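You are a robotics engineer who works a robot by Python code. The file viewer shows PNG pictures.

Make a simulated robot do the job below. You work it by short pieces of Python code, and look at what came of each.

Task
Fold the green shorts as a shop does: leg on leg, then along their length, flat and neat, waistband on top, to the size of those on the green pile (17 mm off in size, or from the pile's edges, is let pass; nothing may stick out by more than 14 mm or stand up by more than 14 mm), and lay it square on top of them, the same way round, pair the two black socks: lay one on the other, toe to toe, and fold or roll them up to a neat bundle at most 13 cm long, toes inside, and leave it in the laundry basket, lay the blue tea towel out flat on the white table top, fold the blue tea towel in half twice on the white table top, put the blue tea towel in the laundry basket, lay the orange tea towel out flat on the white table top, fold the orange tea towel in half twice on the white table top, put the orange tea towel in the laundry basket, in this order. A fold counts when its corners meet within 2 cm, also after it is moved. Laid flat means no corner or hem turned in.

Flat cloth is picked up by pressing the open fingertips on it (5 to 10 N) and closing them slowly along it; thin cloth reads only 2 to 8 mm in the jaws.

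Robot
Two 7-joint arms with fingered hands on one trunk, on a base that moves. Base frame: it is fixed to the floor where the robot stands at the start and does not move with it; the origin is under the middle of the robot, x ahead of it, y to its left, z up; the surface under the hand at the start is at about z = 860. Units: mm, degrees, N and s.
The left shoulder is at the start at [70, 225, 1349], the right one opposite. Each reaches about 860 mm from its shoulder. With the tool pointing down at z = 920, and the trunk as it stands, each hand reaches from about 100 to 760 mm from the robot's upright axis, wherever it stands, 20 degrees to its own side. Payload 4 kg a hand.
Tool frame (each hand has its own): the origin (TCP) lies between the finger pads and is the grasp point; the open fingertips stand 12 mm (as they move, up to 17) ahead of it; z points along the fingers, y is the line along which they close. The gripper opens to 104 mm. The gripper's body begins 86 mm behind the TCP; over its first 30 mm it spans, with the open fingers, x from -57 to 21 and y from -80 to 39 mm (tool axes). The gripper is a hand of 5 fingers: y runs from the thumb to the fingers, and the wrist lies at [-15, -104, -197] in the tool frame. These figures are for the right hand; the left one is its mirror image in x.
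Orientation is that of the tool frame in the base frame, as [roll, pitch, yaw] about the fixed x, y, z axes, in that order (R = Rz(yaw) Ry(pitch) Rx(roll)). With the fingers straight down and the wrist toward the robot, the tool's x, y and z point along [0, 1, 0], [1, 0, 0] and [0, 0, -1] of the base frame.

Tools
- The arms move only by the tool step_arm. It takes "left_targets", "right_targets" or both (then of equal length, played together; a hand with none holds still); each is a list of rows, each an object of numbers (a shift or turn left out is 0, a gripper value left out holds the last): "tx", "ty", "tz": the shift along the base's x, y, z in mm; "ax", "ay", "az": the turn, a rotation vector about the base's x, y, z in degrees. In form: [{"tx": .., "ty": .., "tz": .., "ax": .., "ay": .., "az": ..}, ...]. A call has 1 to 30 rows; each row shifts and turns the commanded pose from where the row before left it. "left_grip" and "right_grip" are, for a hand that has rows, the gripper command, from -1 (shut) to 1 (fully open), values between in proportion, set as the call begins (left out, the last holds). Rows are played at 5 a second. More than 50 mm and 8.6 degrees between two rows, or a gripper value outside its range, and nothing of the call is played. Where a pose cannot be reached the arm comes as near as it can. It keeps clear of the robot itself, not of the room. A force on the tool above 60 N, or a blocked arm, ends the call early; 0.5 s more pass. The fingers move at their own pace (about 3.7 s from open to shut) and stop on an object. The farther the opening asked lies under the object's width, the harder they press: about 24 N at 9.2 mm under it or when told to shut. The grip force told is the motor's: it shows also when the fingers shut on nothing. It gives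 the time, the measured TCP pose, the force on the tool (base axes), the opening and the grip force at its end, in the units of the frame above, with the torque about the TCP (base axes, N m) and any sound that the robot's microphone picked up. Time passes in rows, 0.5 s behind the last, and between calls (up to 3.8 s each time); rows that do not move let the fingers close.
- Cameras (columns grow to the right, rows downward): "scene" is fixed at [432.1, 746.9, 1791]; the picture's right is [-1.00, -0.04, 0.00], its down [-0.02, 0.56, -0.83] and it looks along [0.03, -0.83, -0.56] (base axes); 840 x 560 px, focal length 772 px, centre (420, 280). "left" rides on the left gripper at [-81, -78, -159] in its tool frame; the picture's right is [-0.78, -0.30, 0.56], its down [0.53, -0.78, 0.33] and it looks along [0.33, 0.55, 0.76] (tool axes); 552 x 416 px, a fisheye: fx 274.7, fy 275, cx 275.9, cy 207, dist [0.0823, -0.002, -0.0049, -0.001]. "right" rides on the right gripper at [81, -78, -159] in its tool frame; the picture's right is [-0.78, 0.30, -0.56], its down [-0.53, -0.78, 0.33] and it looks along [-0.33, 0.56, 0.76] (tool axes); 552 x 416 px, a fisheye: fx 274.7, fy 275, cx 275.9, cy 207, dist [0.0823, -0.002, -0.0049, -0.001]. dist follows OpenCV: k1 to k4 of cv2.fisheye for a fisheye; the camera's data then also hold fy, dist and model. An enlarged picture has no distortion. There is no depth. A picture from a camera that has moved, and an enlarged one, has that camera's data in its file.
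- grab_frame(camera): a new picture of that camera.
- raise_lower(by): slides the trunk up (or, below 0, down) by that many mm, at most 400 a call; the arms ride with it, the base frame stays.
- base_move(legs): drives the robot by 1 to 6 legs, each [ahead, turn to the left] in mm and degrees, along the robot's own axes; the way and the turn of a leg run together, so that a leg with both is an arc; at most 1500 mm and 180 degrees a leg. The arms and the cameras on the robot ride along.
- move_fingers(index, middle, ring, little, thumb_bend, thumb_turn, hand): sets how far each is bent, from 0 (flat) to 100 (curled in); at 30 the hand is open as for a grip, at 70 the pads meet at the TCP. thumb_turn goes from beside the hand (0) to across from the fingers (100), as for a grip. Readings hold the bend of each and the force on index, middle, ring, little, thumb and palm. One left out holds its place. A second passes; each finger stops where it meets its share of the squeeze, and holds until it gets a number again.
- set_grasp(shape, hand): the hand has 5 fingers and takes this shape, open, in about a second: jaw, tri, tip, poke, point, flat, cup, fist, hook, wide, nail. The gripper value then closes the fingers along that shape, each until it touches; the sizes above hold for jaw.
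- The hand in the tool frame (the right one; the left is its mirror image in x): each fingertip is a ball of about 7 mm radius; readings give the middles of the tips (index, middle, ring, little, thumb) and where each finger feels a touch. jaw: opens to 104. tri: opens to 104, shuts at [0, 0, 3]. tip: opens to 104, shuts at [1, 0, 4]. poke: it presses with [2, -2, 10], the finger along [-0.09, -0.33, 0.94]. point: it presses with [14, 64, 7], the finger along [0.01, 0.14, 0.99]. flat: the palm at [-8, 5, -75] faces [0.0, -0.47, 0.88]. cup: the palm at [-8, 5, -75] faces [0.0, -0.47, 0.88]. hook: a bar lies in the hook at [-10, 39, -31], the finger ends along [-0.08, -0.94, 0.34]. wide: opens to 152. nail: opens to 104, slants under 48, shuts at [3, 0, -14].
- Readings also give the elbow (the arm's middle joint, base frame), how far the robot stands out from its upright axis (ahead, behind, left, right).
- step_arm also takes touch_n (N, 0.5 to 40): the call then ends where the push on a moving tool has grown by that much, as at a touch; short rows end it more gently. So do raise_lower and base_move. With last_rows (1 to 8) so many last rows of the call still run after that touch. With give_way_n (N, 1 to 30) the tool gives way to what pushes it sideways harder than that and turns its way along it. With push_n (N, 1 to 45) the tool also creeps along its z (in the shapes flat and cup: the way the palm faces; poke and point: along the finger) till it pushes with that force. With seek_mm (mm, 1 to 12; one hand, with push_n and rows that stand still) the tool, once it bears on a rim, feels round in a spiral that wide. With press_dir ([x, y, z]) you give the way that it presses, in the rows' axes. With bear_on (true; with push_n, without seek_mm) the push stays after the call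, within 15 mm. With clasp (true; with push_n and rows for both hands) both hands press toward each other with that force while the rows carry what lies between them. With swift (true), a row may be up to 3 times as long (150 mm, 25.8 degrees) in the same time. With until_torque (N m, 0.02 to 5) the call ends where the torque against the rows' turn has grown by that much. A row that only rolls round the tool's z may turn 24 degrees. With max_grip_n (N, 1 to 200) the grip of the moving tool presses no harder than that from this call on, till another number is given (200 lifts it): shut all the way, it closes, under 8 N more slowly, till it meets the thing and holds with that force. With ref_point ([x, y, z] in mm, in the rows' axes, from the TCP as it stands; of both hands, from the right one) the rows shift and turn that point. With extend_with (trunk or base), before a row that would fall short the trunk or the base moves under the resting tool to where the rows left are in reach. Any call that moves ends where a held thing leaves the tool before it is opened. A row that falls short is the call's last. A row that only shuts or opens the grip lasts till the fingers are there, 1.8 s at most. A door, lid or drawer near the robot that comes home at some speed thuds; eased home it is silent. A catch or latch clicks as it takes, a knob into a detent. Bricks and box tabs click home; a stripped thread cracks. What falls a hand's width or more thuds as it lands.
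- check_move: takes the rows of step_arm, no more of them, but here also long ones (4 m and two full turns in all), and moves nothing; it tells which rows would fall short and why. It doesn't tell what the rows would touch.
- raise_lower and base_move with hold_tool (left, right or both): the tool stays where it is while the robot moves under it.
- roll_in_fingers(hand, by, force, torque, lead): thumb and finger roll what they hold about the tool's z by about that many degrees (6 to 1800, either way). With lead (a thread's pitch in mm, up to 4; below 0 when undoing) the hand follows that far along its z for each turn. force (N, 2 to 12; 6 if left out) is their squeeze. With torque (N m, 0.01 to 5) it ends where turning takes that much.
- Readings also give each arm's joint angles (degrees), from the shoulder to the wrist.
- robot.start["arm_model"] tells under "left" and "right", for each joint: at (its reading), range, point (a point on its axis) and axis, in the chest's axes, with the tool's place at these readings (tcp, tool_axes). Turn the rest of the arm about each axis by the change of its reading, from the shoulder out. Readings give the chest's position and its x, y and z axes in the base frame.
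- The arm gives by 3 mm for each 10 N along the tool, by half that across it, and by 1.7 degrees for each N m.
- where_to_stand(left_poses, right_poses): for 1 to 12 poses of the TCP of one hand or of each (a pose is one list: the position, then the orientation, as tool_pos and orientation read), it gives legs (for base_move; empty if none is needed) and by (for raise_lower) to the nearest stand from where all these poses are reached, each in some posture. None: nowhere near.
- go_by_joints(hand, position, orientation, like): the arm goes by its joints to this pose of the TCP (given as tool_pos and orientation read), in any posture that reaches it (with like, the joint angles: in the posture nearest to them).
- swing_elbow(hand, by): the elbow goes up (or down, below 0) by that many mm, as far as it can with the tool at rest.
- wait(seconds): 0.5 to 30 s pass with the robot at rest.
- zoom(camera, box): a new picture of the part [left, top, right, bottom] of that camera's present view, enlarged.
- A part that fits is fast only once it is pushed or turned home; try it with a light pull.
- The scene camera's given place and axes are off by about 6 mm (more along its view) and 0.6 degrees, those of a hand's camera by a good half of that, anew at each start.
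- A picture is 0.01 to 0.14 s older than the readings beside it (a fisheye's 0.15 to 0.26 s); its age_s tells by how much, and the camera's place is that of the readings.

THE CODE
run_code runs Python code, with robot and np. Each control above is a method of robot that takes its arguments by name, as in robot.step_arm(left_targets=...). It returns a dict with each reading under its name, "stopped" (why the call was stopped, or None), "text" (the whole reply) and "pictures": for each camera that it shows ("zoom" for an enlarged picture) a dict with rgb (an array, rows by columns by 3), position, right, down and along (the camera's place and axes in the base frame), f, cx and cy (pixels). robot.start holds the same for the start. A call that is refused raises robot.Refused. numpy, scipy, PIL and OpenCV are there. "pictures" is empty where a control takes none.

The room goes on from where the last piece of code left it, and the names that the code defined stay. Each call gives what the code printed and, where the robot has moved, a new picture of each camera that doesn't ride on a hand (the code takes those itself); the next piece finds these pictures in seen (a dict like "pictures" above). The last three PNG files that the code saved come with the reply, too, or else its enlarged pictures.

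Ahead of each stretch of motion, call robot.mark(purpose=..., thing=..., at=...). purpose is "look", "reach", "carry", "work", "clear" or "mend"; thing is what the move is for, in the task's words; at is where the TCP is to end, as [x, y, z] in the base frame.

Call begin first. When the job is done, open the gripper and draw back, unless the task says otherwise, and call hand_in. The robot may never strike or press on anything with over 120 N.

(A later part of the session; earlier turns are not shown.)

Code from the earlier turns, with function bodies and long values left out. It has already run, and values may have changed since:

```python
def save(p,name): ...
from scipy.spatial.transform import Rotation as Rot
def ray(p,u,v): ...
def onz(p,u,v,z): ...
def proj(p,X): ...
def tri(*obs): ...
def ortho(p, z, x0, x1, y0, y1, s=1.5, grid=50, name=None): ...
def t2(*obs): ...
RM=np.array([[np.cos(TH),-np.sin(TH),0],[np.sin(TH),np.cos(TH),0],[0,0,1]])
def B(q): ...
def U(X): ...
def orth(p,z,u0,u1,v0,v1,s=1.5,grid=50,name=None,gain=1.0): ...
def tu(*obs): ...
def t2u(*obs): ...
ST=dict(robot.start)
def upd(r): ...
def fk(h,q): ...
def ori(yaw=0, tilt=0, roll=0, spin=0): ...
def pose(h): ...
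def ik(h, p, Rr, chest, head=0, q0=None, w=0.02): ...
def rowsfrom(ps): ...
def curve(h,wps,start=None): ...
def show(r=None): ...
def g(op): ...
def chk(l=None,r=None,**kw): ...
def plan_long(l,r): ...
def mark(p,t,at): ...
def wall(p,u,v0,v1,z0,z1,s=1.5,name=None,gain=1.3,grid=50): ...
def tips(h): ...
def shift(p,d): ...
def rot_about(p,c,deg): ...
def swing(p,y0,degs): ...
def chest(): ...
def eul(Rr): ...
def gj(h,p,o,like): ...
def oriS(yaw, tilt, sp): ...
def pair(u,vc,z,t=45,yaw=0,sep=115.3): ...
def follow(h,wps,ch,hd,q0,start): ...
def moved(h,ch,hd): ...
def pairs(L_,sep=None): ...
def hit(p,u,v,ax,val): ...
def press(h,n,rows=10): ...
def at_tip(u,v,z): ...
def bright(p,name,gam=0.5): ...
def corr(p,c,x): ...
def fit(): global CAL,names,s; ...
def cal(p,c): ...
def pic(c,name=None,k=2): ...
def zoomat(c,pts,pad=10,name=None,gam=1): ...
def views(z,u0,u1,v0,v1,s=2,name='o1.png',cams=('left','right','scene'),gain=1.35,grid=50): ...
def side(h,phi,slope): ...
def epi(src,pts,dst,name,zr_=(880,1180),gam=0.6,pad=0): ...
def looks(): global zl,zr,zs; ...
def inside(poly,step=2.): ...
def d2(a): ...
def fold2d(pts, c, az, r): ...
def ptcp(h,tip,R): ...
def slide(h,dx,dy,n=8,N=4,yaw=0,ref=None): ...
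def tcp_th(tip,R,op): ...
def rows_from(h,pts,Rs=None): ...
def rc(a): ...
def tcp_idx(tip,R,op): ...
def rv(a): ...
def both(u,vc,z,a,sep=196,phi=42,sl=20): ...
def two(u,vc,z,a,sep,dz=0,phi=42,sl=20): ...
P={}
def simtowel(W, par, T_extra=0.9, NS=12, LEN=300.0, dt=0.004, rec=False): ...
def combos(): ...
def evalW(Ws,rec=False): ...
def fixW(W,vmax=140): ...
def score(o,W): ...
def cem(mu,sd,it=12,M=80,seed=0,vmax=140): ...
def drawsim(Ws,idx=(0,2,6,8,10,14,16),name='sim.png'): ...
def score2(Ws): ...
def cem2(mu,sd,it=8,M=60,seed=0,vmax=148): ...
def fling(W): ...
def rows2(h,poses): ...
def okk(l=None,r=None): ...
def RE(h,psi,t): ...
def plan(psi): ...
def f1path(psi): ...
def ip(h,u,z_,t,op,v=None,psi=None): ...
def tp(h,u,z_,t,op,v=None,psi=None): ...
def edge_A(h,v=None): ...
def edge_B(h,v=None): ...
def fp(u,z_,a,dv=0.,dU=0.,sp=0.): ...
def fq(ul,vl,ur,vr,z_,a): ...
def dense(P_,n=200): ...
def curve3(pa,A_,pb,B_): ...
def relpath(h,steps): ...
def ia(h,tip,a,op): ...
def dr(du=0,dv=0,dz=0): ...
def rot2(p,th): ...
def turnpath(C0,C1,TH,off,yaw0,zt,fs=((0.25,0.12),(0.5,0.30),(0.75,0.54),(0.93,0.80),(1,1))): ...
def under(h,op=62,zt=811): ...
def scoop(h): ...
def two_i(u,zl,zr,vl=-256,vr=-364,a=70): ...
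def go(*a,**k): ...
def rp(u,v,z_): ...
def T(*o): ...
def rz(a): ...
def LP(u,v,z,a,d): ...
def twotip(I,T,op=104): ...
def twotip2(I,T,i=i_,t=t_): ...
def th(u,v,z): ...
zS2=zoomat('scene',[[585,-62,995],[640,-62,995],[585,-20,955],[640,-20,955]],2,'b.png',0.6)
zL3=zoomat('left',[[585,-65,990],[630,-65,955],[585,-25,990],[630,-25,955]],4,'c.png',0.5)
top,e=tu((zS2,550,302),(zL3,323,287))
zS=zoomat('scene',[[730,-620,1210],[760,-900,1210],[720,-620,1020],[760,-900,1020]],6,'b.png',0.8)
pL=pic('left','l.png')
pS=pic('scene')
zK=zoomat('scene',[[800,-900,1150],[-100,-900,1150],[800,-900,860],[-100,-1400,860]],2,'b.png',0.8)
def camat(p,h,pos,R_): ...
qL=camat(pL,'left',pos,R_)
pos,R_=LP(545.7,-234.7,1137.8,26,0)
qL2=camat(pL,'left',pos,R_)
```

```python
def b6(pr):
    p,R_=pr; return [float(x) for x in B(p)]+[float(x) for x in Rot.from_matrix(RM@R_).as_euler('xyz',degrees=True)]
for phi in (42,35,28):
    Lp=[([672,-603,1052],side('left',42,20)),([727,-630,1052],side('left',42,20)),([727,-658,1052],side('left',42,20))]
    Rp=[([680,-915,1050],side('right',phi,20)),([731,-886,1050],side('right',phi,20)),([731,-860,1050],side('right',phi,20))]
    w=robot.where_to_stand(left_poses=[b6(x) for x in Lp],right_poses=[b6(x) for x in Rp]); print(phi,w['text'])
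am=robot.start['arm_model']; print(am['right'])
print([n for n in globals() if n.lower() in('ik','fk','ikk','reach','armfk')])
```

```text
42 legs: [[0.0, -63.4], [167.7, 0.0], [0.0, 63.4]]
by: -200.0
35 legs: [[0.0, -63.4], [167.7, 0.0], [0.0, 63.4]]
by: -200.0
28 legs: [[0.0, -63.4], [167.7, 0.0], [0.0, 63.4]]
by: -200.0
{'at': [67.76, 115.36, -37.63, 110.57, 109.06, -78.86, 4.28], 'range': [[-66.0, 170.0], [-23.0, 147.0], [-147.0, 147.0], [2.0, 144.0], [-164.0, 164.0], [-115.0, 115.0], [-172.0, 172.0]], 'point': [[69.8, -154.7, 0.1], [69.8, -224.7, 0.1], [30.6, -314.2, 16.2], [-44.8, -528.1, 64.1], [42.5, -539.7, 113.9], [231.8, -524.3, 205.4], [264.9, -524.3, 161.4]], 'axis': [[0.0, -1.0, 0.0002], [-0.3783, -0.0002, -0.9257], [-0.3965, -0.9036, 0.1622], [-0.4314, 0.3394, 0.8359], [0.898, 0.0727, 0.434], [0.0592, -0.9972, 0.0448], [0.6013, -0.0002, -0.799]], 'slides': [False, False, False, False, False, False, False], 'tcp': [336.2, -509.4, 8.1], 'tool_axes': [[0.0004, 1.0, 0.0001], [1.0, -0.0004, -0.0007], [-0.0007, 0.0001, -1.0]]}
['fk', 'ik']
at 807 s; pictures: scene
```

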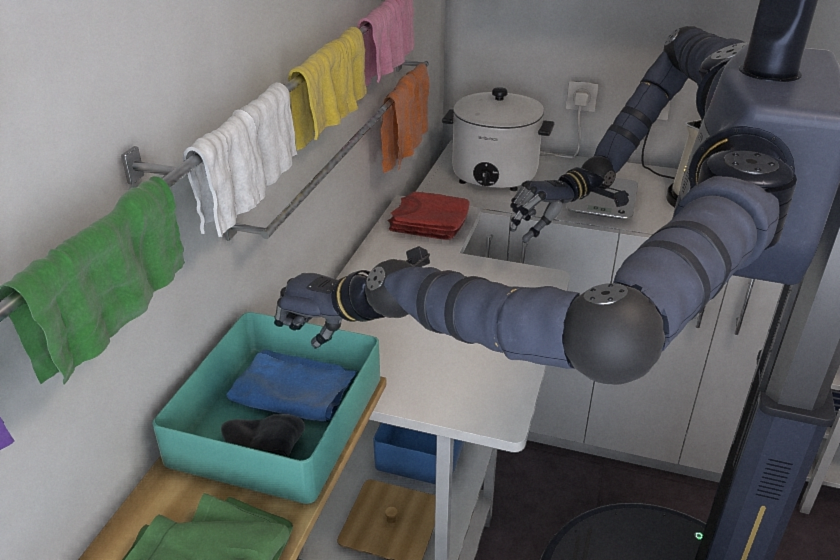

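```python
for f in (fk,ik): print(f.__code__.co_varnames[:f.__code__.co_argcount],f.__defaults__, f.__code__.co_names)
from scipy.optimize import least_squares
def FK(h,q):
    m=am[h]; Rr=np.eye(3); t=np.zeros(3); pts=[]
    for j in range(7):
        ax=np.array(m['axis'][j]); p=np.array(m['point'][j])
        pts.append(Rr@p+t)
        Rj=Rot.from_rotvec(ax/np.linalg.norm(ax)*np.radians(q[j]-m['at'][j])).as_matrix()
        t=Rr@(p-Rj@p)+t; Rr=Rr@Rj
    return Rr@np.array(m['tcp'])+t, Rr@np.array(m['tool_axes']).T, np.array(pts)
def chest(bu,bv,hd,cz): return np.array([bu-1,bv-4,cz],float),rz(hd)
def IK(h,pr,ch,q0,wq=0.02):
    c,Rc=ch; p=Rc.T@(np.array(pr[0],float)-c); R_=Rc.T@pr[1]; rg=np.array(am[h]['range'])
    def f(q):
        a,b,_=FK(h,q); return np.r_[a-p,Rot.from_matrix(b@R_.T).as_rotvec()*200,wq*(q-q0)]
    s=least_squares(f,np.clip(q0,rg[:,0]+3.1,rg[:,1]-3.1),bounds=(rg[:,0]+3,rg[:,1]-3))
    e=np.linalg.norm(f(s.x)[:6]); return s.x,e,(Rc@FK(h,s.x)[2].T).T+c
c=chest(16,-296,-1.1,1348); print(U(np.array(ST['chest position'])))
for h in('left','right'):
    a,b,pts=FK(h,ST[h+'_joint angles']); print(c[1]@a+c[0],pose(h)[0],(c[1]@pts.T).T[3]+c[0],U(ST[h+'_elbow']))
qs={'left':np.array([50,50,-70,70,20,-10,90.]),'right':np.array([50,50,-70,70,20,-10,90.])}
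Lp=[([727,-658,1052],side('left',42,20))]; Rp=[([731,-886,1050],side('right',42,20))]
for bu,bv,hd,cz in [(16,-296,-15,1150),(16,-296,-20,1150),(16,-296,-25,1100),(35,-330,-18,1150),(35,-380,-12,1200),(30,-440,-8,1200),(25,-500,-5,1250),(20,-540,0,1349),(20,-540,-8,1349),(20,-560,-8,1300)]:
    o=[]
    for h,pp in(('left',Lp),('right',Rp)):
        q,e,pts=IK(h,pp[0],chest(bu,bv,hd,cz),qs[h]); o.append((round(e,1),q.round().astype(int).tolist(),pts[3].round().tolist()))
    print((bu,bv,hd,cz),o)
```

```text
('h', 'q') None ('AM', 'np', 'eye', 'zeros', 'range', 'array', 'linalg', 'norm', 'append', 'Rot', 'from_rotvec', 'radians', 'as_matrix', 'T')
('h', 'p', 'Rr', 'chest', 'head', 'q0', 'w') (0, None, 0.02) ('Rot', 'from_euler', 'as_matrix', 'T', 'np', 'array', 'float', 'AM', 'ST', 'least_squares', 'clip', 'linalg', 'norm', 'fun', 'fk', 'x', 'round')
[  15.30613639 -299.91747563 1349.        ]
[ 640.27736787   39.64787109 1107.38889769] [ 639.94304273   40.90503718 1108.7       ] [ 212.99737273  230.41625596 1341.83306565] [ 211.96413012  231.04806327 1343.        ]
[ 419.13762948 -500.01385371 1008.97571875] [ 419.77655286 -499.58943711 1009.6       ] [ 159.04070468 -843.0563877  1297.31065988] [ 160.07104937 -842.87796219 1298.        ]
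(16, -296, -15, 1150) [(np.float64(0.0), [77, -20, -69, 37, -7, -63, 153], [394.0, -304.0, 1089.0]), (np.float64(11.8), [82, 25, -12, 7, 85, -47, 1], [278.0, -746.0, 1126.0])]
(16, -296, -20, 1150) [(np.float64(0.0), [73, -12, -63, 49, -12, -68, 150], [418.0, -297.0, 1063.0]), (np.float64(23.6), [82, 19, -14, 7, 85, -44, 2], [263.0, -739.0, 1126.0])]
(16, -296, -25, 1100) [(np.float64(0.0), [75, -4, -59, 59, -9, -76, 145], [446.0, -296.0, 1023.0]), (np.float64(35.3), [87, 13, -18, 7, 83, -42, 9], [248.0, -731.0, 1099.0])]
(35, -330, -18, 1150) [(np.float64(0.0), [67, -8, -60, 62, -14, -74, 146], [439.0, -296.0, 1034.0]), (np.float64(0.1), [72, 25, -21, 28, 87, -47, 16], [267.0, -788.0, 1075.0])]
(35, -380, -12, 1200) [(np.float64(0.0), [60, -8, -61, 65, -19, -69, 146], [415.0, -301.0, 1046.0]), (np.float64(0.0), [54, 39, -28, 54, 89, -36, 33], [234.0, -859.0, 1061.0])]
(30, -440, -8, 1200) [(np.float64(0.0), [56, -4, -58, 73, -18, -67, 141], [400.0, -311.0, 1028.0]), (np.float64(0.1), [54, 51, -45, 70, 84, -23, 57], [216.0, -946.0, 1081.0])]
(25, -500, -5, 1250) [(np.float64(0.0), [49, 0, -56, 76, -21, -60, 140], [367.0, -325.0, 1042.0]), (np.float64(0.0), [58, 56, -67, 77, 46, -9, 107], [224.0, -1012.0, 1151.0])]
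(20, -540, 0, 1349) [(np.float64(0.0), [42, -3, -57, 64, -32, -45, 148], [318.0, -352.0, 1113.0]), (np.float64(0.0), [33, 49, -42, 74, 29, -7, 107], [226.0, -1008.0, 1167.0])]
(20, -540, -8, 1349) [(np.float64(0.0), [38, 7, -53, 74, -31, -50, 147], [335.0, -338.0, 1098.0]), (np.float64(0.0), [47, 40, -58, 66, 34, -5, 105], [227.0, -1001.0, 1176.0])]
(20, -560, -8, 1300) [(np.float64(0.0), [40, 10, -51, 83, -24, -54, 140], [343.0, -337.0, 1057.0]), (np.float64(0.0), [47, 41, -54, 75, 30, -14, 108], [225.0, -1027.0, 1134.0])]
at 807 s; pictures: none, as the robot has not moved
```

```python
import linecache,re
ks=sorted([k for k in linecache.cache if re.fullmatch(r'code\d+',k)],key=lambda k:int(k[4:]))
print(len(ks),ks[:3],ks[-3:])
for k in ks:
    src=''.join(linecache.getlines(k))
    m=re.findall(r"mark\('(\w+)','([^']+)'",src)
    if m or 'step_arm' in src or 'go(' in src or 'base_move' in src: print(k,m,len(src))
```

```text
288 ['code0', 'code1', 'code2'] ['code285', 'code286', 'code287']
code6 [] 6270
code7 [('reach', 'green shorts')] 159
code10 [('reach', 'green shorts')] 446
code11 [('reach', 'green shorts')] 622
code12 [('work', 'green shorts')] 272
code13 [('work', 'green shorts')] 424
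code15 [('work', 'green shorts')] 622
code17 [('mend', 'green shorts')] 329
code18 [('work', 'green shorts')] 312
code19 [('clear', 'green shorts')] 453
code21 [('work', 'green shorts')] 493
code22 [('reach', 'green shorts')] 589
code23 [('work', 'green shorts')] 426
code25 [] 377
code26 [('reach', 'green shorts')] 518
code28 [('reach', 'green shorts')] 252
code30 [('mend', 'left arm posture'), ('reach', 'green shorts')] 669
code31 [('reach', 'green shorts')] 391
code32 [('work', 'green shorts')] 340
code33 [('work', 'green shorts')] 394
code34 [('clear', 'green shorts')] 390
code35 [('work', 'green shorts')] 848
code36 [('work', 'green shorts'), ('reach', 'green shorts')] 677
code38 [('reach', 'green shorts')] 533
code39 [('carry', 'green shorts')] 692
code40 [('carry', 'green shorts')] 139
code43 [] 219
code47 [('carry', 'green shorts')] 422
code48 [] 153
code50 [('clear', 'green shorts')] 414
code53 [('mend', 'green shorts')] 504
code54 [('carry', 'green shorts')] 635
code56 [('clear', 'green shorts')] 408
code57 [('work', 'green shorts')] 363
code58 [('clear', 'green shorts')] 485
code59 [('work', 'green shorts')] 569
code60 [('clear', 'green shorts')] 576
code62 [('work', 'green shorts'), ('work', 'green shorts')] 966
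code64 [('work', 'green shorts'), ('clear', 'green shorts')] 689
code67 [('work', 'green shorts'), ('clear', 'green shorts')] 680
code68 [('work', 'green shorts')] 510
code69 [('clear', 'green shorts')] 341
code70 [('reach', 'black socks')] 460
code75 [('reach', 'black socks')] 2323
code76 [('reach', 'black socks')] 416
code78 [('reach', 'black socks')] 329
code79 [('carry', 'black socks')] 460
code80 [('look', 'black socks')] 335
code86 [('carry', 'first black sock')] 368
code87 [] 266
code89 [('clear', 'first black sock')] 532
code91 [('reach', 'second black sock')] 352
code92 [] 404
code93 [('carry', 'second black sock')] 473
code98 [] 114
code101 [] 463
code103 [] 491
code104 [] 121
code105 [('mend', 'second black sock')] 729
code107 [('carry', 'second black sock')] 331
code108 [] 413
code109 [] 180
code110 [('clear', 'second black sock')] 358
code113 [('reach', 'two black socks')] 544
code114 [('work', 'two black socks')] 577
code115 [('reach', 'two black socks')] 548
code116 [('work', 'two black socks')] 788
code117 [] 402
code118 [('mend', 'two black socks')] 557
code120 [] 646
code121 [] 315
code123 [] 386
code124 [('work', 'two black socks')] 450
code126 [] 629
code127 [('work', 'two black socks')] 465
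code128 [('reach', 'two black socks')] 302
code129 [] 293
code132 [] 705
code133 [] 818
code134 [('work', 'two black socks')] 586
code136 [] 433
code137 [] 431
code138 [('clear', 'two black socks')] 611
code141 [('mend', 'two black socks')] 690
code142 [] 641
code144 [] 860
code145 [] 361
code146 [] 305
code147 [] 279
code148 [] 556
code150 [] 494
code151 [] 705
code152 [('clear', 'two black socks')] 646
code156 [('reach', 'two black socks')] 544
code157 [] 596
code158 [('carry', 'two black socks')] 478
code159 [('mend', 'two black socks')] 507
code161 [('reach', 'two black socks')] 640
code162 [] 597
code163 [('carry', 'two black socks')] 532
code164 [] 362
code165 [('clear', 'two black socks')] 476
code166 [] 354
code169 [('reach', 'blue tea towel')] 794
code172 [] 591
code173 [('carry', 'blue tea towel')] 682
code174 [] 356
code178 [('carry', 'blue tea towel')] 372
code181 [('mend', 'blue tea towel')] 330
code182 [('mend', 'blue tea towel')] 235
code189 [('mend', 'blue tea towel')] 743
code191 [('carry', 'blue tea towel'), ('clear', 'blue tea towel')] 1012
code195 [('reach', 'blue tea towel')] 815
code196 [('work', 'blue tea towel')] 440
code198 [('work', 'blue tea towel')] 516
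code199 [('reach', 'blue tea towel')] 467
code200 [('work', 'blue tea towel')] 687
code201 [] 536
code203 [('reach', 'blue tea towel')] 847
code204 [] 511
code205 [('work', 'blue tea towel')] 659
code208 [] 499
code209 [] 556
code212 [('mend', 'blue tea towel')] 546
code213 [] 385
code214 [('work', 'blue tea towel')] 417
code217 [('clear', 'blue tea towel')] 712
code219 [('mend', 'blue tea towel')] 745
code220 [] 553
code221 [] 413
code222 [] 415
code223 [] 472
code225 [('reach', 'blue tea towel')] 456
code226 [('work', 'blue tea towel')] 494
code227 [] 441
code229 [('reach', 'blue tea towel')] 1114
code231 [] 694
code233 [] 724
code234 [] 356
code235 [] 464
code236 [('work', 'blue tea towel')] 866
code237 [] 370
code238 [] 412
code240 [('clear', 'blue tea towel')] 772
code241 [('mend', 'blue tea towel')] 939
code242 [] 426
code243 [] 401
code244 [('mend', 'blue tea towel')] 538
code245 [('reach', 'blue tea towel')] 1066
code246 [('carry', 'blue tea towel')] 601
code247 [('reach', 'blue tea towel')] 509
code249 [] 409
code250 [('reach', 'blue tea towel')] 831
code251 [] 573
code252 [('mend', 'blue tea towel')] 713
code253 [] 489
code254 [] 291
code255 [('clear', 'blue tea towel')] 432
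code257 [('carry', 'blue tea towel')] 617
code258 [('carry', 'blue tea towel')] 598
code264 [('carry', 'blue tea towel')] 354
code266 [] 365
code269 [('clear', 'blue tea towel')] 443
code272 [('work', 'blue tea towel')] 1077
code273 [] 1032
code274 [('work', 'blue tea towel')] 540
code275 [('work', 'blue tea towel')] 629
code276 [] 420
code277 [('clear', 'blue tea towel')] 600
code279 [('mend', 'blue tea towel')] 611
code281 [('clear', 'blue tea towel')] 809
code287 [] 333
at 807 s; pictures: none, as the robot has not moved
```

```python
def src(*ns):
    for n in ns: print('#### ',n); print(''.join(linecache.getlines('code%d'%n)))
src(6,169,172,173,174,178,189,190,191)
```

```text
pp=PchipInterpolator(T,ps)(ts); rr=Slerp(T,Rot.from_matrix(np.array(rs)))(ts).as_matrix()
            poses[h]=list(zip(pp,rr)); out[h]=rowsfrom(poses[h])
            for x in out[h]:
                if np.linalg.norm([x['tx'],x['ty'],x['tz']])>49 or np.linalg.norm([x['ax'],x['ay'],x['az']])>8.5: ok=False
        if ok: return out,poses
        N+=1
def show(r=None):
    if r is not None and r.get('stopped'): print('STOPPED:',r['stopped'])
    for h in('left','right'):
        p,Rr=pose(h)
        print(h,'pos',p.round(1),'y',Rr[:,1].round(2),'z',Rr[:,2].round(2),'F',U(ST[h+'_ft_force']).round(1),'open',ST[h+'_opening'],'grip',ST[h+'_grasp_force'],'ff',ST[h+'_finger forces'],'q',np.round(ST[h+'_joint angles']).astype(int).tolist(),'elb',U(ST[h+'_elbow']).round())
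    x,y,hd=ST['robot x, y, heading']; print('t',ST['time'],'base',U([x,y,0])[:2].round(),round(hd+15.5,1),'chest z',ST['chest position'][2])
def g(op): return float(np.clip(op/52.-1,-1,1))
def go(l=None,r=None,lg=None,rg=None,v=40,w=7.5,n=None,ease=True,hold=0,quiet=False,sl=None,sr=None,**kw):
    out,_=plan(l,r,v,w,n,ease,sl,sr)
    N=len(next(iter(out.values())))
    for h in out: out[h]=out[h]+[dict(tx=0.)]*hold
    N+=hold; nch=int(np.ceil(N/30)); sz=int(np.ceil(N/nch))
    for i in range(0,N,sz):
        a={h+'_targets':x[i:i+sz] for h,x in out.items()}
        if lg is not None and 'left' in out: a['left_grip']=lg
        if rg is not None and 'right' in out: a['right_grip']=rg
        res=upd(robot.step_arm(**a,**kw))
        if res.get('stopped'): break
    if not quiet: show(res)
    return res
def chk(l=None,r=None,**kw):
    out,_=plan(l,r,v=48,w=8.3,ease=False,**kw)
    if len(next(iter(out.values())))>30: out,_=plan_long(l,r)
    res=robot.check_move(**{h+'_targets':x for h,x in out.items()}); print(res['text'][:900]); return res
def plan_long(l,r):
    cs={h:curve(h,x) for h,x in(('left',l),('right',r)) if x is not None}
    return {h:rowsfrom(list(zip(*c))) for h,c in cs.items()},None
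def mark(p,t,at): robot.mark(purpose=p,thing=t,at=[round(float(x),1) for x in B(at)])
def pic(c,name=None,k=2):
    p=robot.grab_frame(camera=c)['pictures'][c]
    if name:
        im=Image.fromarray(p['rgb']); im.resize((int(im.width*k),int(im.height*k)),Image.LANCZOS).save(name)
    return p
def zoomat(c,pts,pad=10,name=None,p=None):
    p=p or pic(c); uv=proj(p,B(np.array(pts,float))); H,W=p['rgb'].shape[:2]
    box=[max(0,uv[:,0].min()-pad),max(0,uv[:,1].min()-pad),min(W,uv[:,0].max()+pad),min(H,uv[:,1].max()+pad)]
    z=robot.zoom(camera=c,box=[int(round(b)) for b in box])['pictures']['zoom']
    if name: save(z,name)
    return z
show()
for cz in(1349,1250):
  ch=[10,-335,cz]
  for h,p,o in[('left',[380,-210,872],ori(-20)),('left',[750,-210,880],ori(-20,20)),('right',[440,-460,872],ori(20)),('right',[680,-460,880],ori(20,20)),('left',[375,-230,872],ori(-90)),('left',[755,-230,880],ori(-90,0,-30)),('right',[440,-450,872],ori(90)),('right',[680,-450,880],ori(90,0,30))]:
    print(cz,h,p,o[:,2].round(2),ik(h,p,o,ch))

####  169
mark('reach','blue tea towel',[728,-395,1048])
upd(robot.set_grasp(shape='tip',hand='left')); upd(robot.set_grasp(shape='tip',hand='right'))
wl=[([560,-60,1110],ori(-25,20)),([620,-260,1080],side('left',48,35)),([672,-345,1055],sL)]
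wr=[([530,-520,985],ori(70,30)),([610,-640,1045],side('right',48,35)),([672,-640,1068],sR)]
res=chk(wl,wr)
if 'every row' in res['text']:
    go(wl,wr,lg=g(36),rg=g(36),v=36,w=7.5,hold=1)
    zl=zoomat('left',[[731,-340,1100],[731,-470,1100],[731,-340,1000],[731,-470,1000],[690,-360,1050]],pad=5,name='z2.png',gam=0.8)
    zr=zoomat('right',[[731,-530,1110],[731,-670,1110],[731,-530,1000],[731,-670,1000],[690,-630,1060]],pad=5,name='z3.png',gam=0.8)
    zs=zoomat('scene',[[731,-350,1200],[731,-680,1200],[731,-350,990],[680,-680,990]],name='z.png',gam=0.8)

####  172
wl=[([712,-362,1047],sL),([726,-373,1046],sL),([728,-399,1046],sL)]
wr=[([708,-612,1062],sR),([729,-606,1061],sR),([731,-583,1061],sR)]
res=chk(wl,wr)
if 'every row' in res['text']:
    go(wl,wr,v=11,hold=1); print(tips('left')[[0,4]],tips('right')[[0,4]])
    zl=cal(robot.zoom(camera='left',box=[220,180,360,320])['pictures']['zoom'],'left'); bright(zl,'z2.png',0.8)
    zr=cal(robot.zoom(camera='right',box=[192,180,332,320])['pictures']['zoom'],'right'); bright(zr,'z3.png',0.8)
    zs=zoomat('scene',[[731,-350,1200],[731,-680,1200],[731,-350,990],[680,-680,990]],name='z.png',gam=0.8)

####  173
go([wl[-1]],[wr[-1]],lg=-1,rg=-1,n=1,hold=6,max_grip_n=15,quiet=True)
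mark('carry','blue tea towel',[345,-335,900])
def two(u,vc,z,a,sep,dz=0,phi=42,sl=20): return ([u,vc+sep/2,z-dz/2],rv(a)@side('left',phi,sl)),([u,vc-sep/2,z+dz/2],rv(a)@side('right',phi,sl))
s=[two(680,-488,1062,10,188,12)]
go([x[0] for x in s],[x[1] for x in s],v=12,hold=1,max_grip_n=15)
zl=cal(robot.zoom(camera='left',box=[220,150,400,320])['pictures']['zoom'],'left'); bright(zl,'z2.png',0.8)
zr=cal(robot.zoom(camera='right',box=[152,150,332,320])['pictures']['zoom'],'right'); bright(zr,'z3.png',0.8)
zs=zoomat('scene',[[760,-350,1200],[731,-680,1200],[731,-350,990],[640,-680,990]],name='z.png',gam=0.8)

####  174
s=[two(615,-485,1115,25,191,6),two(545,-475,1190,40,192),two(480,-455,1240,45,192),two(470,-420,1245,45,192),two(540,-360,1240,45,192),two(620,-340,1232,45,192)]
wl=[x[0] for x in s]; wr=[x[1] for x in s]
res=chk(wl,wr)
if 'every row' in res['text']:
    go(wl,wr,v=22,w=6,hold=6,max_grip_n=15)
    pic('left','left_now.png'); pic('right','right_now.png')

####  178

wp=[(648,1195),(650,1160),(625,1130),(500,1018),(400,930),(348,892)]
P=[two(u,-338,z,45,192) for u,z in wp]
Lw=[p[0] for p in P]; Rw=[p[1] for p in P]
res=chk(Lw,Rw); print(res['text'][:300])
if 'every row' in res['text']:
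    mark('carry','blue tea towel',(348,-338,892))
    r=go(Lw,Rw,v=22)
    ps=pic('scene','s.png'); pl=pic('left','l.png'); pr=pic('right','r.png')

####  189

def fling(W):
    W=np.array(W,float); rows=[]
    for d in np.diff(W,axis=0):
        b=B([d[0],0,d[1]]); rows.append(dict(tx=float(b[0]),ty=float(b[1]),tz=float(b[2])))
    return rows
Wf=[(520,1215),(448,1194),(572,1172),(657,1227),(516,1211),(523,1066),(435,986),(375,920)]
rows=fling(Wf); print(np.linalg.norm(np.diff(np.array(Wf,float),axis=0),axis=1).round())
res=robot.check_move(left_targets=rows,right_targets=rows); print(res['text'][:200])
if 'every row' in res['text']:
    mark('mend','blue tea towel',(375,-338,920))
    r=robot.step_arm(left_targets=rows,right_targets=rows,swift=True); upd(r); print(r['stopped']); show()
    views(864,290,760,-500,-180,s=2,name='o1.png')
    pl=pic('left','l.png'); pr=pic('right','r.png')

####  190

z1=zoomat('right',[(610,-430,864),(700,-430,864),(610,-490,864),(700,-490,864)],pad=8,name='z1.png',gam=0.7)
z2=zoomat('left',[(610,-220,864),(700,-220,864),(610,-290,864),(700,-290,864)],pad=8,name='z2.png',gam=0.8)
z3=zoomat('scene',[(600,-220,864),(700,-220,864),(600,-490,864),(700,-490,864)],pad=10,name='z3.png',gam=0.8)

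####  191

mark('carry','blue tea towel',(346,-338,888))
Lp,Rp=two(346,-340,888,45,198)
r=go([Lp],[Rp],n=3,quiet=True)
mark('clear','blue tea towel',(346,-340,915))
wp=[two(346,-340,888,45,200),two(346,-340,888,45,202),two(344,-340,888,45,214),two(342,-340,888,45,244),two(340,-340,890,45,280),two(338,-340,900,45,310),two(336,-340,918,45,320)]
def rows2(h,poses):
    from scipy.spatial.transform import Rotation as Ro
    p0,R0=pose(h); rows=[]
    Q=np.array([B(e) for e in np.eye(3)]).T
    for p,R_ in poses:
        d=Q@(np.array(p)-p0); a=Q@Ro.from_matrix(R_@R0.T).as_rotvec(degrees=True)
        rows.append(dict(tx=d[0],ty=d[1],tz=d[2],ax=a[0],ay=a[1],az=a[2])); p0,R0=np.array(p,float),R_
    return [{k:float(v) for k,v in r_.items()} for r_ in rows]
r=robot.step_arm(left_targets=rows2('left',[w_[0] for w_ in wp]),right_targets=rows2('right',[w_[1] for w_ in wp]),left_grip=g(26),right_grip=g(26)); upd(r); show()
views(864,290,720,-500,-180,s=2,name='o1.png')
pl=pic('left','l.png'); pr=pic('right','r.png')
at 807 s; pictures: none, as the robot has not moved
```

```python
def margins(stand,phl=36,phr=45,verbose=False):
    ch=chest(*stand)
    Lp=[([672,-600,1055],side('left',phl,20)),([725,-625,1052],side('left',phl,20)),([727,-660,1052],side('left',phl,20))]
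    Rp=[([680,-912,1050],side('right',phr,20)),([731,-886,1050],side('right',phr,20)),([732,-859,1050],side('right',phr,20))]
    for u,vc,z,a in [(680,-757,1062,10),(615,-745,1115,25),(545,-715,1190,40),(490,-670,1240,45)]:
        Lp.append(([u,vc+97,z],rv(a)@side('left',phl,20))); Rp.append(([u,vc-97,z],rv(a)@side('right',phr,20)))
    out=[]
    for h,pp,q in(('left',Lp,np.array([60,10,-70,70,0,-50,140.])),('right',Rp,np.array([70,40,-60,50,60,-30,60.]))):
        rg=np.array(am[h]['range']); qs_=[]; es=[]
        for pr in pp:
            q,e,pts=IK(h,pr,ch,q); qs_.append(q); es.append(e)
            if verbose: print(h,round(e,1),q.round().astype(int),pts[3].round())
        qs_=np.array(qs_); out.append((round(max(es),1),np.minimum(qs_-rg[:,0],rg[:,1]-qs_).min(0).round().astype(int).tolist()))
    return out
for st in [(40,-299,-10,1180),(40,-300,-14,1180),(40,-300,-14,1230),(40,-300,-14,1130),(40,-301,-18,1180),(38,-330,-14,1200),(38,-360,-12,1230)]: print(st,margins(st))
margins((40,-300,-14,1170),verbose=True);
```

```text
(40, -299, -10, 1180) [(np.float64(2.7), [71, 3, 57, 40, 103, 3, 10]), (np.float64(0.0), [82, 65, 108, 37, 62, 5, 86])]
(40, -300, -14, 1180) [(np.float64(0.0), [69, 6, 78, 47, 99, 3, 8]), (np.float64(0.0), [79, 58, 104, 29, 64, 7, 86])]
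(40, -300, -14, 1230) [(np.float64(0.0), [77, 5, 76, 43, 105, 3, 7]), (np.float64(0.0), [90, 54, 108, 21, 62, 12, 86])]
(40, -300, -14, 1130) [(np.float64(0.0), [62, 5, 81, 49, 94, 3, 12]), (np.float64(0.0), [69, 60, 99, 33, 66, 3, 88])]
(40, -301, -18, 1180) [(np.float64(0.0), [68, 11, 80, 55, 95, 3, 5]), (np.float64(0.0), [78, 49, 101, 16, 65, 8, 87])]
(38, -330, -14, 1200) [(np.float64(0.0), [72, 12, 78, 51, 97, 3, 6]), (np.float64(0.0), [83, 59, 104, 40, 65, 9, 81])]
(38, -360, -12, 1230) [(np.float64(0.0), [77, 15, 77, 44, 99, 3, 5]), (np.float64(0.0), [90, 63, 107, 44, 65, 12, 75])]
left 0.0 [ 64  -3 -68  80 -10 -78 147] [ 444. -207. 1034.]
left 0.0 [ 68  -8 -67  62  -9 -66 148] [ 441. -238. 1057.]
left 0.0 [ 71 -15 -67  50 -10 -62 150] [ 425. -277. 1074.]
left 0.0 [ 70 -15 -63  60  -1 -75 144] [ 426. -274. 1073.]
left 0.0 [ 74 -17 -53  70  12 -94 139] [ 427. -285. 1097.]
left 0.0 [  86  -17  -47   74   34 -112  145] [ 437. -284. 1162.]
left 0.0 [ 102   -6  -58   83   66 -112  163] [ 457. -227. 1250.]
right 0.0 [ 60  44 -27  45 100 -44  22] [ 211. -808. 1063.]
right 0.0 [ 68  35 -29  32  98 -43  17] [ 262. -779. 1082.]
right 0.0 [ 63  37 -31  43  94 -39  27] [ 246. -785. 1065.]
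right 0.0 [ 62  48 -37  61  85 -47  50] [ 198. -821. 1076.]
right 0.0 [ 71  56 -41  71  80 -69  65] [ 174. -842. 1120.]
right 0.0 [ 86  56 -44  75  81 -96  75] [ 179. -844. 1170.]
right 0.0 [  93   57  -43   83   85 -109   85] [ 174. -845. 1194.]
at 807 s; pictures: none, as the robot has not moved
```

```python
print('kettle base',hit(zK,575,425,2,835),'spout',[hit(zK,595,258,2,z) for z in (1030,1060)])
def back(pr,b1=(40,-300),b0=(16,-296),dh=13):
    p=np.array(pr[0],float); q=rot2(p[:2]-b1,dh)+b0; return (np.array([q[0],q[1],p[2]]),rz(dh)@pr[1])
sL=side('left',38,20); sR=side('right',43,20)
TL=back(([560,-530,1070],sL)); TR=back(([520,-850,1070],sR)); print(TL[0],TR[0])
wl=[(np.array([600,-170,1112.]),rz(8)@side('left',48,45)),TL]; wr=[(np.array([510,-610,1040.]),rz(8)@side('right',45,35)),TR]
ok,t=okk(wl,wr); print(ok,t[:600] if not ok else '')
if ok:
    mark('reach','orange tea towel',[727,-660,1052])
    r=go(wl,wr,lg=g(36),rg=g(36),v=36,w=7.5)
    pL=pic('left','l.png'); pR=pic('right','r.png')
```

```text
kettle base [  107. -1075.   835.] spout [array([  122., -1139.,  1030.]), array([  126., -1061.,  1060.])]
[ 574.41117619 -403.13056664 1070.        ] [ 607.42071099 -723.92702955 1070.        ]
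False right hand would fall short: row 5 (row 5: joint 7 at its end (1 is at the shoulder); short by 7.0 mm and 3.0 degrees; another posture of the arm reaches the last pose; with extend_with the robot looks for a place from which the rows are in reach)
left fingertips at the last pose, as now bent (base frame): [[468.0, -530.0, 1068.0], [415.0, -505.0, 1077.0], [404.0, -496.0, 1065.0], [398.0, -489.0, 1057.0], [425.0, -559.0, 1068.0]]
right fingertips at the last pose, as now bent (base frame): [[412.0, -875.0, 1069.0], [355.0, -890.0, 1078.0], [344.0, -897.0, 1065.0], [336.0, -904.0, 1058.0], [375
at 807 s; pictures: scene
```

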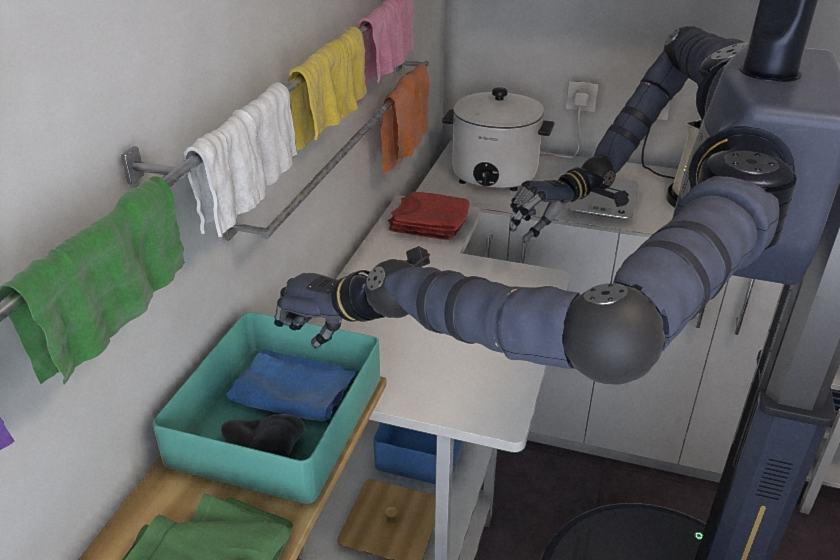

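```python
ch=chest(16,-296,-1.1,1348)
q0=np.array(ST['right_joint angles'],float)
q1,e,pts=IK('right',TR,ch,np.array([55,55,-80,70,10,-15,125.])); print(q1.round(),e,pts[3].round())
def jpose(h,q,ch):
    a,b,_=FK(h,q); return (ch[1]@a+ch[0],ch[1]@b)
wr=[]
for f in (0.25,0.5,0.75):
    q=q0+(q1-q0)*f; q[5]+=12*np.sin(np.pi*f); wr.append(jpose('right',q,ch)); print(q.round(),wr[-1][0].round(),wr[-1][1][:,2].round(2),wr[-1][1][:,1].round(2))
wr.append(TR)
pl0,Rl0=pose('left'); from scipy.spatial.transform import Slerp
sl_=Slerp([0,1],Rot.from_matrix(np.array([Rl0,TL[1]])))
wl=[(np.array([pl0[0]+(TL[0][0]-pl0[0])*f,pl0[1]+(TL[0][1]-pl0[1])*f,z]),sl_(f).as_matrix()) for f,z in((0.25,1112),(0.5,1108),(0.75,1092))]+[TL]
ok,t=okk(wl,wr); print(ok,t[:600] if not ok else '')
```

```text
[ 42.  75. -70.  81.  28.  20. 125.] 0.012658153089363473 [ 150. -841. 1274.]
[  59.   75. -108.  107.  -81.  -13.  161.] [ 473. -593.  938.] [ 0.26  0.31 -0.91] [0.85 0.37 0.37]
[ 53.  75. -95.  98. -45.   4. 149.] [ 489. -631.  930.] [ 0.06  0.45 -0.89] [0.99 0.1  0.11]
[ 47.  75. -83.  89.  -8.  14. 137.] [ 539. -655.  984.] [ 0.15  0.72 -0.68] [ 0.98 -0.18  0.03]
True
at 807 s; pictures: scene
```

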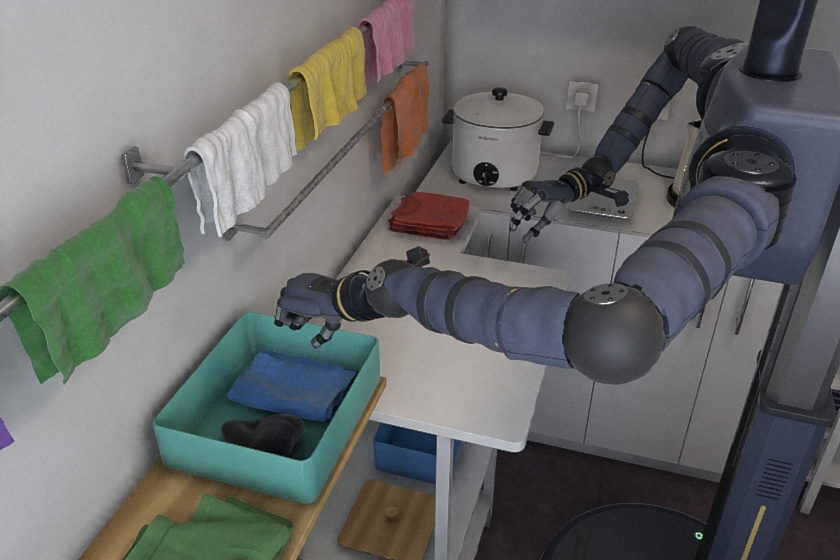

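```python
pr0=pose('right')[0]
best=None
for k in (0.0,0.4,0.7,1.0):
    w2=[((pr0+(TR[0]-pr0)*f)*(1-k)+k*p,R_) for f,(p,R_) in zip((0.25,0.5,0.75),wr[:3])]+[TR]
    ok,t=okk(wl,w2); print(k,ok,t[:200] if not ok else '')
    if ok: best=w2; break
if best:
    mark('reach','orange tea towel',[727,-660,1052])
    r=go(wl,best,lg=g(36),rg=g(36),v=36,w=7)
    pL=pic('left','l.png'); pR=pic('right','r.png')
```

```text
0.0 True 
left pos [ 574.  -403.1 1069.2] y [ 0.63  0.77 -0.  ] z [ 0.73 -0.6  -0.34] F [3.5 3.6 1.3] open 35.4 grip 0.1 ff [0.0, 0.0, 0.0, 0.0, 0.0, 0.1] q [42, 7, -80, 97, -31, -85, 160] elb [ 312.  -57. 1105.]
right pos [ 607.3 -724.  1070. ] y [ 0.87 -0.5   0.  ] z [ 0.47  0.81 -0.34] F [0.1 4.  3.8] open 35.5 grip 0.0 ff [0.1, 0.0, 0.0, 0.1, 0.1, 0.0] q [16, 68, -33, 81, 165, -18, -22] elb [ 128. -830. 1226.]
t 812.0 base [  16. -296.] -1.1 chest z 1348.5
at 812 s; pictures: scene, l.png, r.png
```

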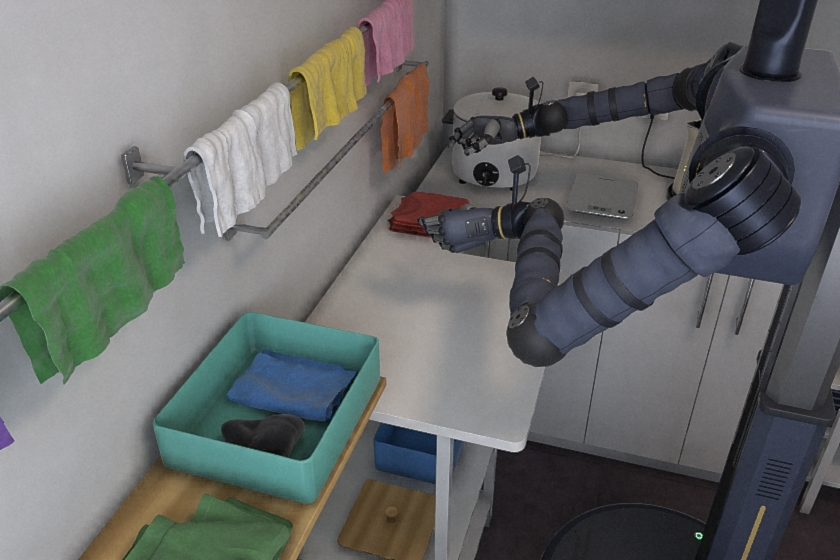

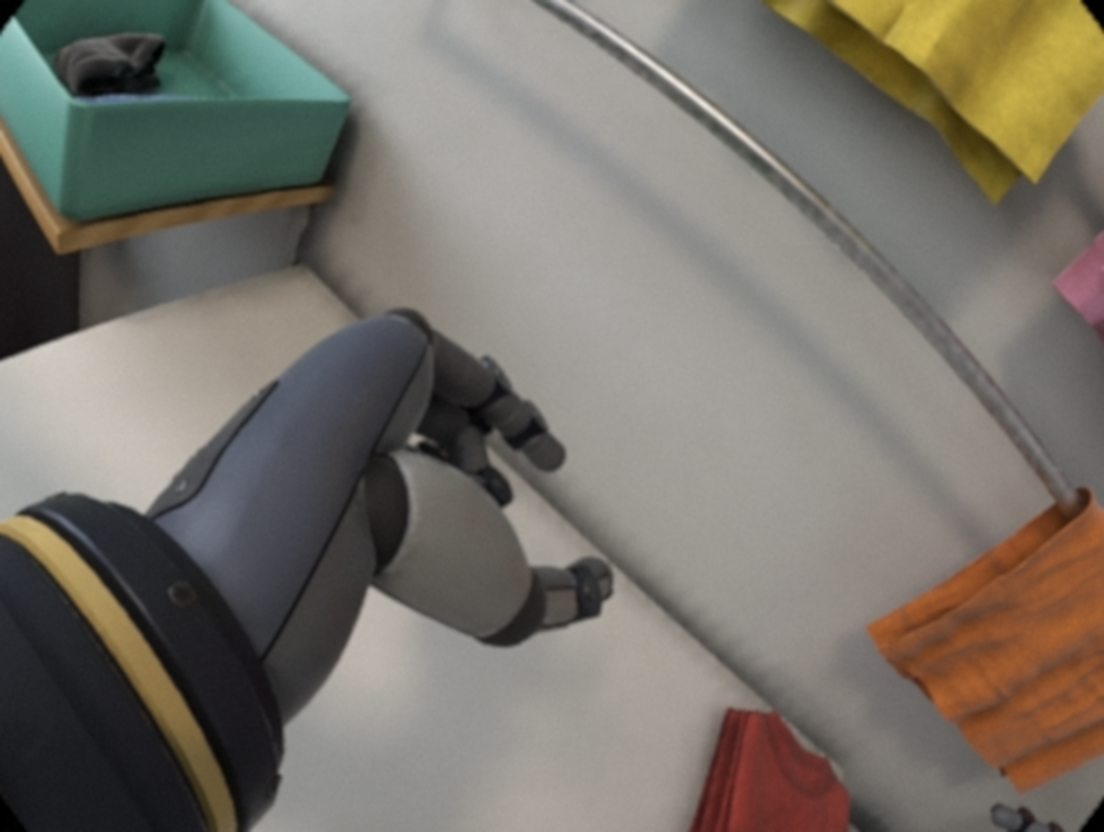

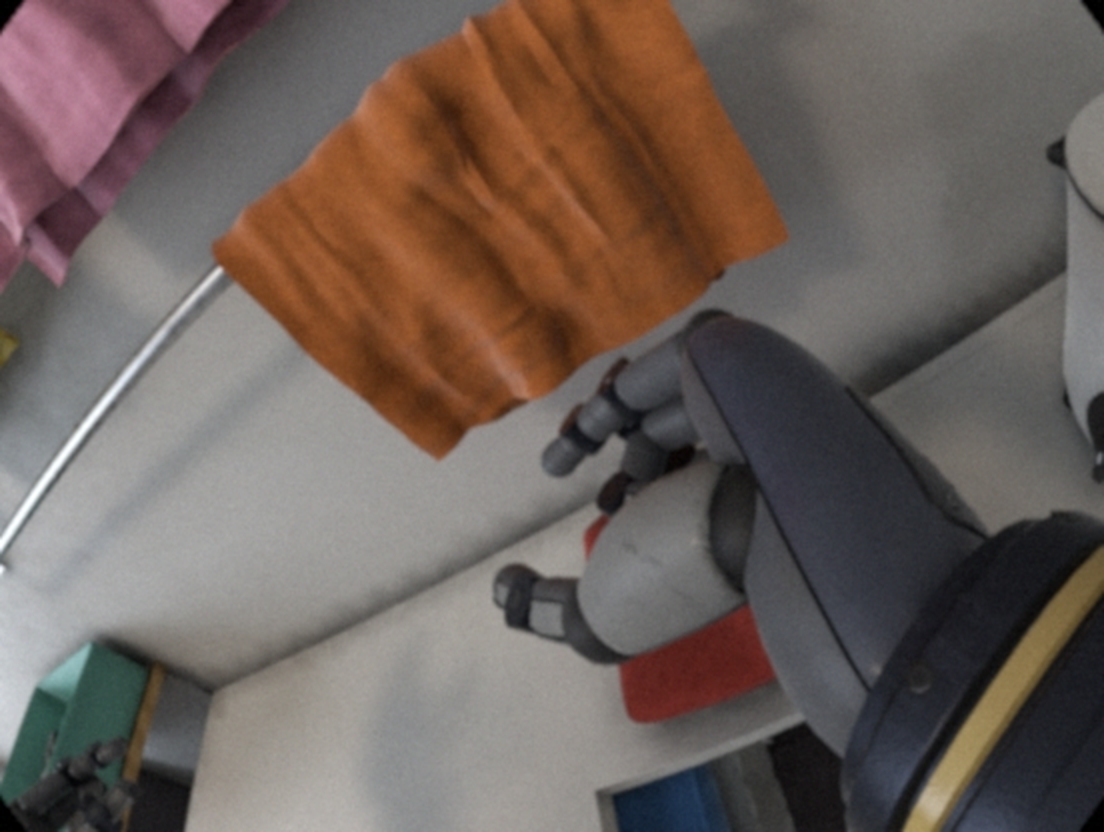

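```python
box=[[730,-620,1100],[760,-900,1100],[720,-620,1010],[760,-900,1010],[775,-630,1020]]
zS=zoomat('scene',box,4,'b.png',0.8)
zR=zoomat('right',box,6,'c.png',0.8)
zL=zoomat('left',box,6,'d.png',0.8)
```

```text
at 812 s; pictures: b.png, c.png, d.png
```

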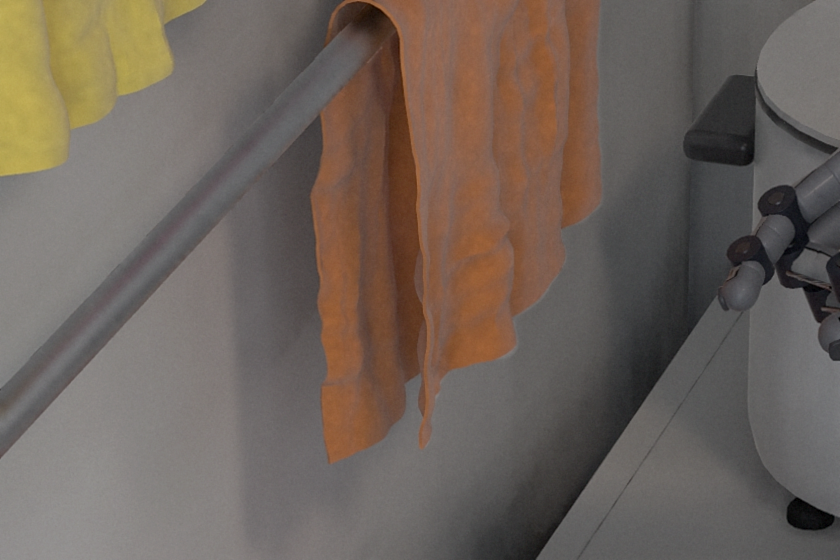

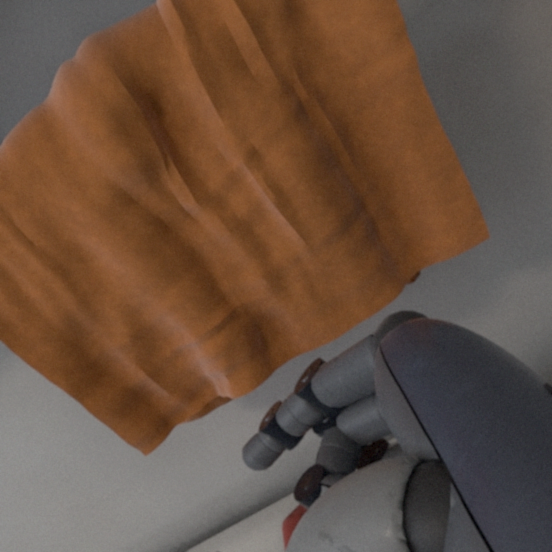

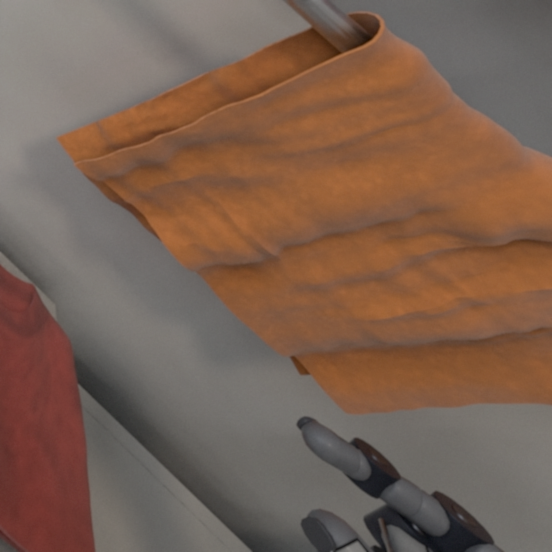

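```python
oFL,e=tu((zS,424,448),(zR,146,455),(zL,76,163)); print('FL',oFL,e, tu((zR,146,455),(zL,76,163)))
oFR,e=tu((zS,602,203),(zR,488,237),(zL,348,413)); print('FR',oFR,e, tu((zR,488,237),(zL,348,413)))
print('BL',tu((zS,330,463),(zL,57,138)),'B?',tu((zR,420,273),(zL,303,374)))
print('bulge',tu((zS,517,347),(zR,231,398),(zL,196,270)))
zRa,zLa=zR,zL
r=upd(robot.base_move(legs=[[24,-13]])); show(r); print(r['text'][-400:])
```

```text
FL [ 725.3 -642.4 1033.8] [1.8, 2.2, 0.5] (array([ 724.2, -642.2, 1033.5]), [1.3, 1.3])
FR [ 726.5 -873.  1036. ] [3.1, 1.9, 2.1] (array([ 722.8, -870.8, 1036.7]), [0.1, 0.1])
BL (array([ 767.7, -654.4, 1016.2]), [0.9, 0.9]) B? (array([ 723. , -834.3, 1037.4]), [2.0, 2.0])
bulge (array([ 709.1, -716.7, 1046.2]), [5.3, 2.3, 5.5])
left pos [ 561.2 -528.6 1069. ] y [ 0.79  0.61 -0.  ] z [ 0.57 -0.74 -0.35] F [3.5 2.8 0.5] open 35.4 grip 0.0 ff [0.0, 0.1, 0.1, 0.0, 0.0, 0.0] q [42, 8, -80, 97, -31, -85, 160] elb [ 382. -132. 1105.]
right pos [ 521.3 -848.9 1069.3] y [ 0.73 -0.68  0.  ] z [ 0.64  0.69 -0.34] F [1.  4.4 3.2] open 35.5 grip 0.0 ff [0.0, 0.0, 0.0, 0.0, 0.0, 0.0] q [16, 68, -33, 81, 165, -18, -22] elb [  31. -844. 1226.]
t 813.6 base [  36. -304.] -13.5 chest z 1348.5
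-7.8, -62.5], [-0.4, -26.3, 3.4]]
right_joint angles: [15.8, 68.2, -32.9, 81.0, 164.7, -18.3, -21.9]
right_elbow: [-196.0, -822.0, 1226.0]
trunk travel left (down, up): [-844.0, 96.0]
robot x, y, heading: [-46.4, -302.2, -29.0]
stands out: [640.0, 270.0, 310.0, 600.0]
chest position: [-43.8, -303.1, 1348.5]
chest axes: [[0.8714, -0.4906, -0.0002], [0.4906, 0.8714, 0.0007], [-0.0001, -0.0007, 1.0]]
at 814 s; pictures: scene
```

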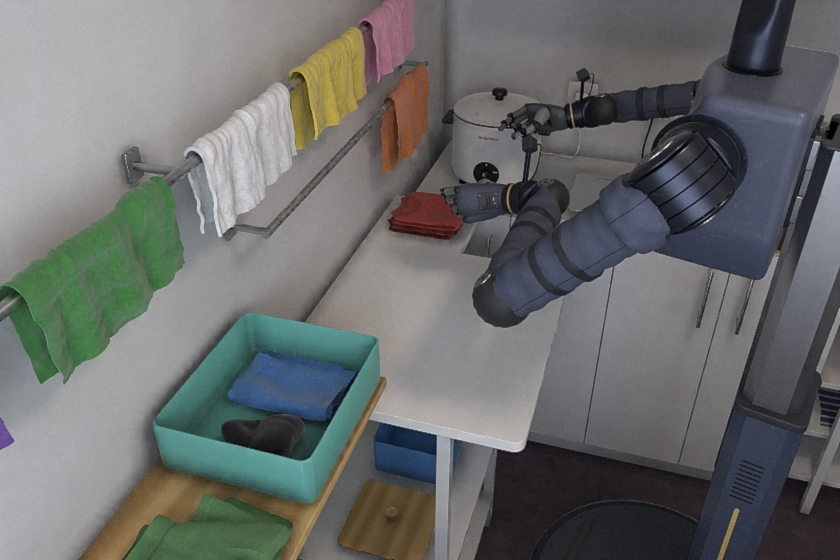

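```python
r=upd(robot.raise_lower(by=-150,hold_tool='both')); show(r)
preL=(np.array([672,-606,1056.]),sL); preR=(np.array([676,-903,1056.]),sR)
gl=[(np.array([708,-628,1052.]),sL),(np.array([721,-638,1051.]),sL),(np.array([723,-663,1051.]),sL)]
gr=[(np.array([706,-886,1054.]),sR),(np.array([721,-876,1053.]),sR),(np.array([723,-851,1053.]),sR)]
print(okk([preL]+gl,[preR]+gr))
box=[[730,-620,1100],[760,-900,1100],[720,-620,1010],[760,-900,1010],[775,-630,1020]]
zR=zoomat('right',box,6,'c.png',0.8)
zL=zoomat('left',box,6,'d.png',0.8)
```

```text
left pos [ 561.2 -528.2 1069.5] y [ 0.79  0.61 -0.  ] z [ 0.57 -0.74 -0.34] F [4.  1.9 0.9] open 35.4 grip 0.0 ff [0.0, 0.0, 0.0, 0.0, 0.0, 0.0] q [52, 4, -70, 109, -19, -98, 144] elb [ 420. -161. 1004.]
right pos [ 521.1 -848.3 1069.6] y [ 0.73 -0.68 -0.  ] z [ 0.64  0.69 -0.34] F [1.3 4.3 3.8] open 35.5 grip 0.0 ff [0.0, 0.0, 0.0, 0.0, 0.0, 0.0] q [41, 85, -51, 94, 148, -16, 12] elb [  13. -865. 1174.]
t 816.6 base [  36. -304.] -13.5 chest z 1200.6
(True, 'every row is in reach\nleft fingertips at the last pose, as now bent (base frame): [[544.0, -825.0, 1049.0], [498.0, -789.0, 1058.0], [489.0, -778.0, 1046.0], [485.0, -769.0, 1038.0], [496.0, -845.0, 1049.0]]\nright fingertips at the last pose, as now bent (base frame): [[486.0, -1033.0, 1052.0], [427.0, -1035.0, 1061.0], [415.0, -1039.0, 1048.0], [405.0, -1043.0, 1041.0], [458.0, -990.0, 1052.0]]')
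at 817 s; pictures: scene, c.png, d.png
```

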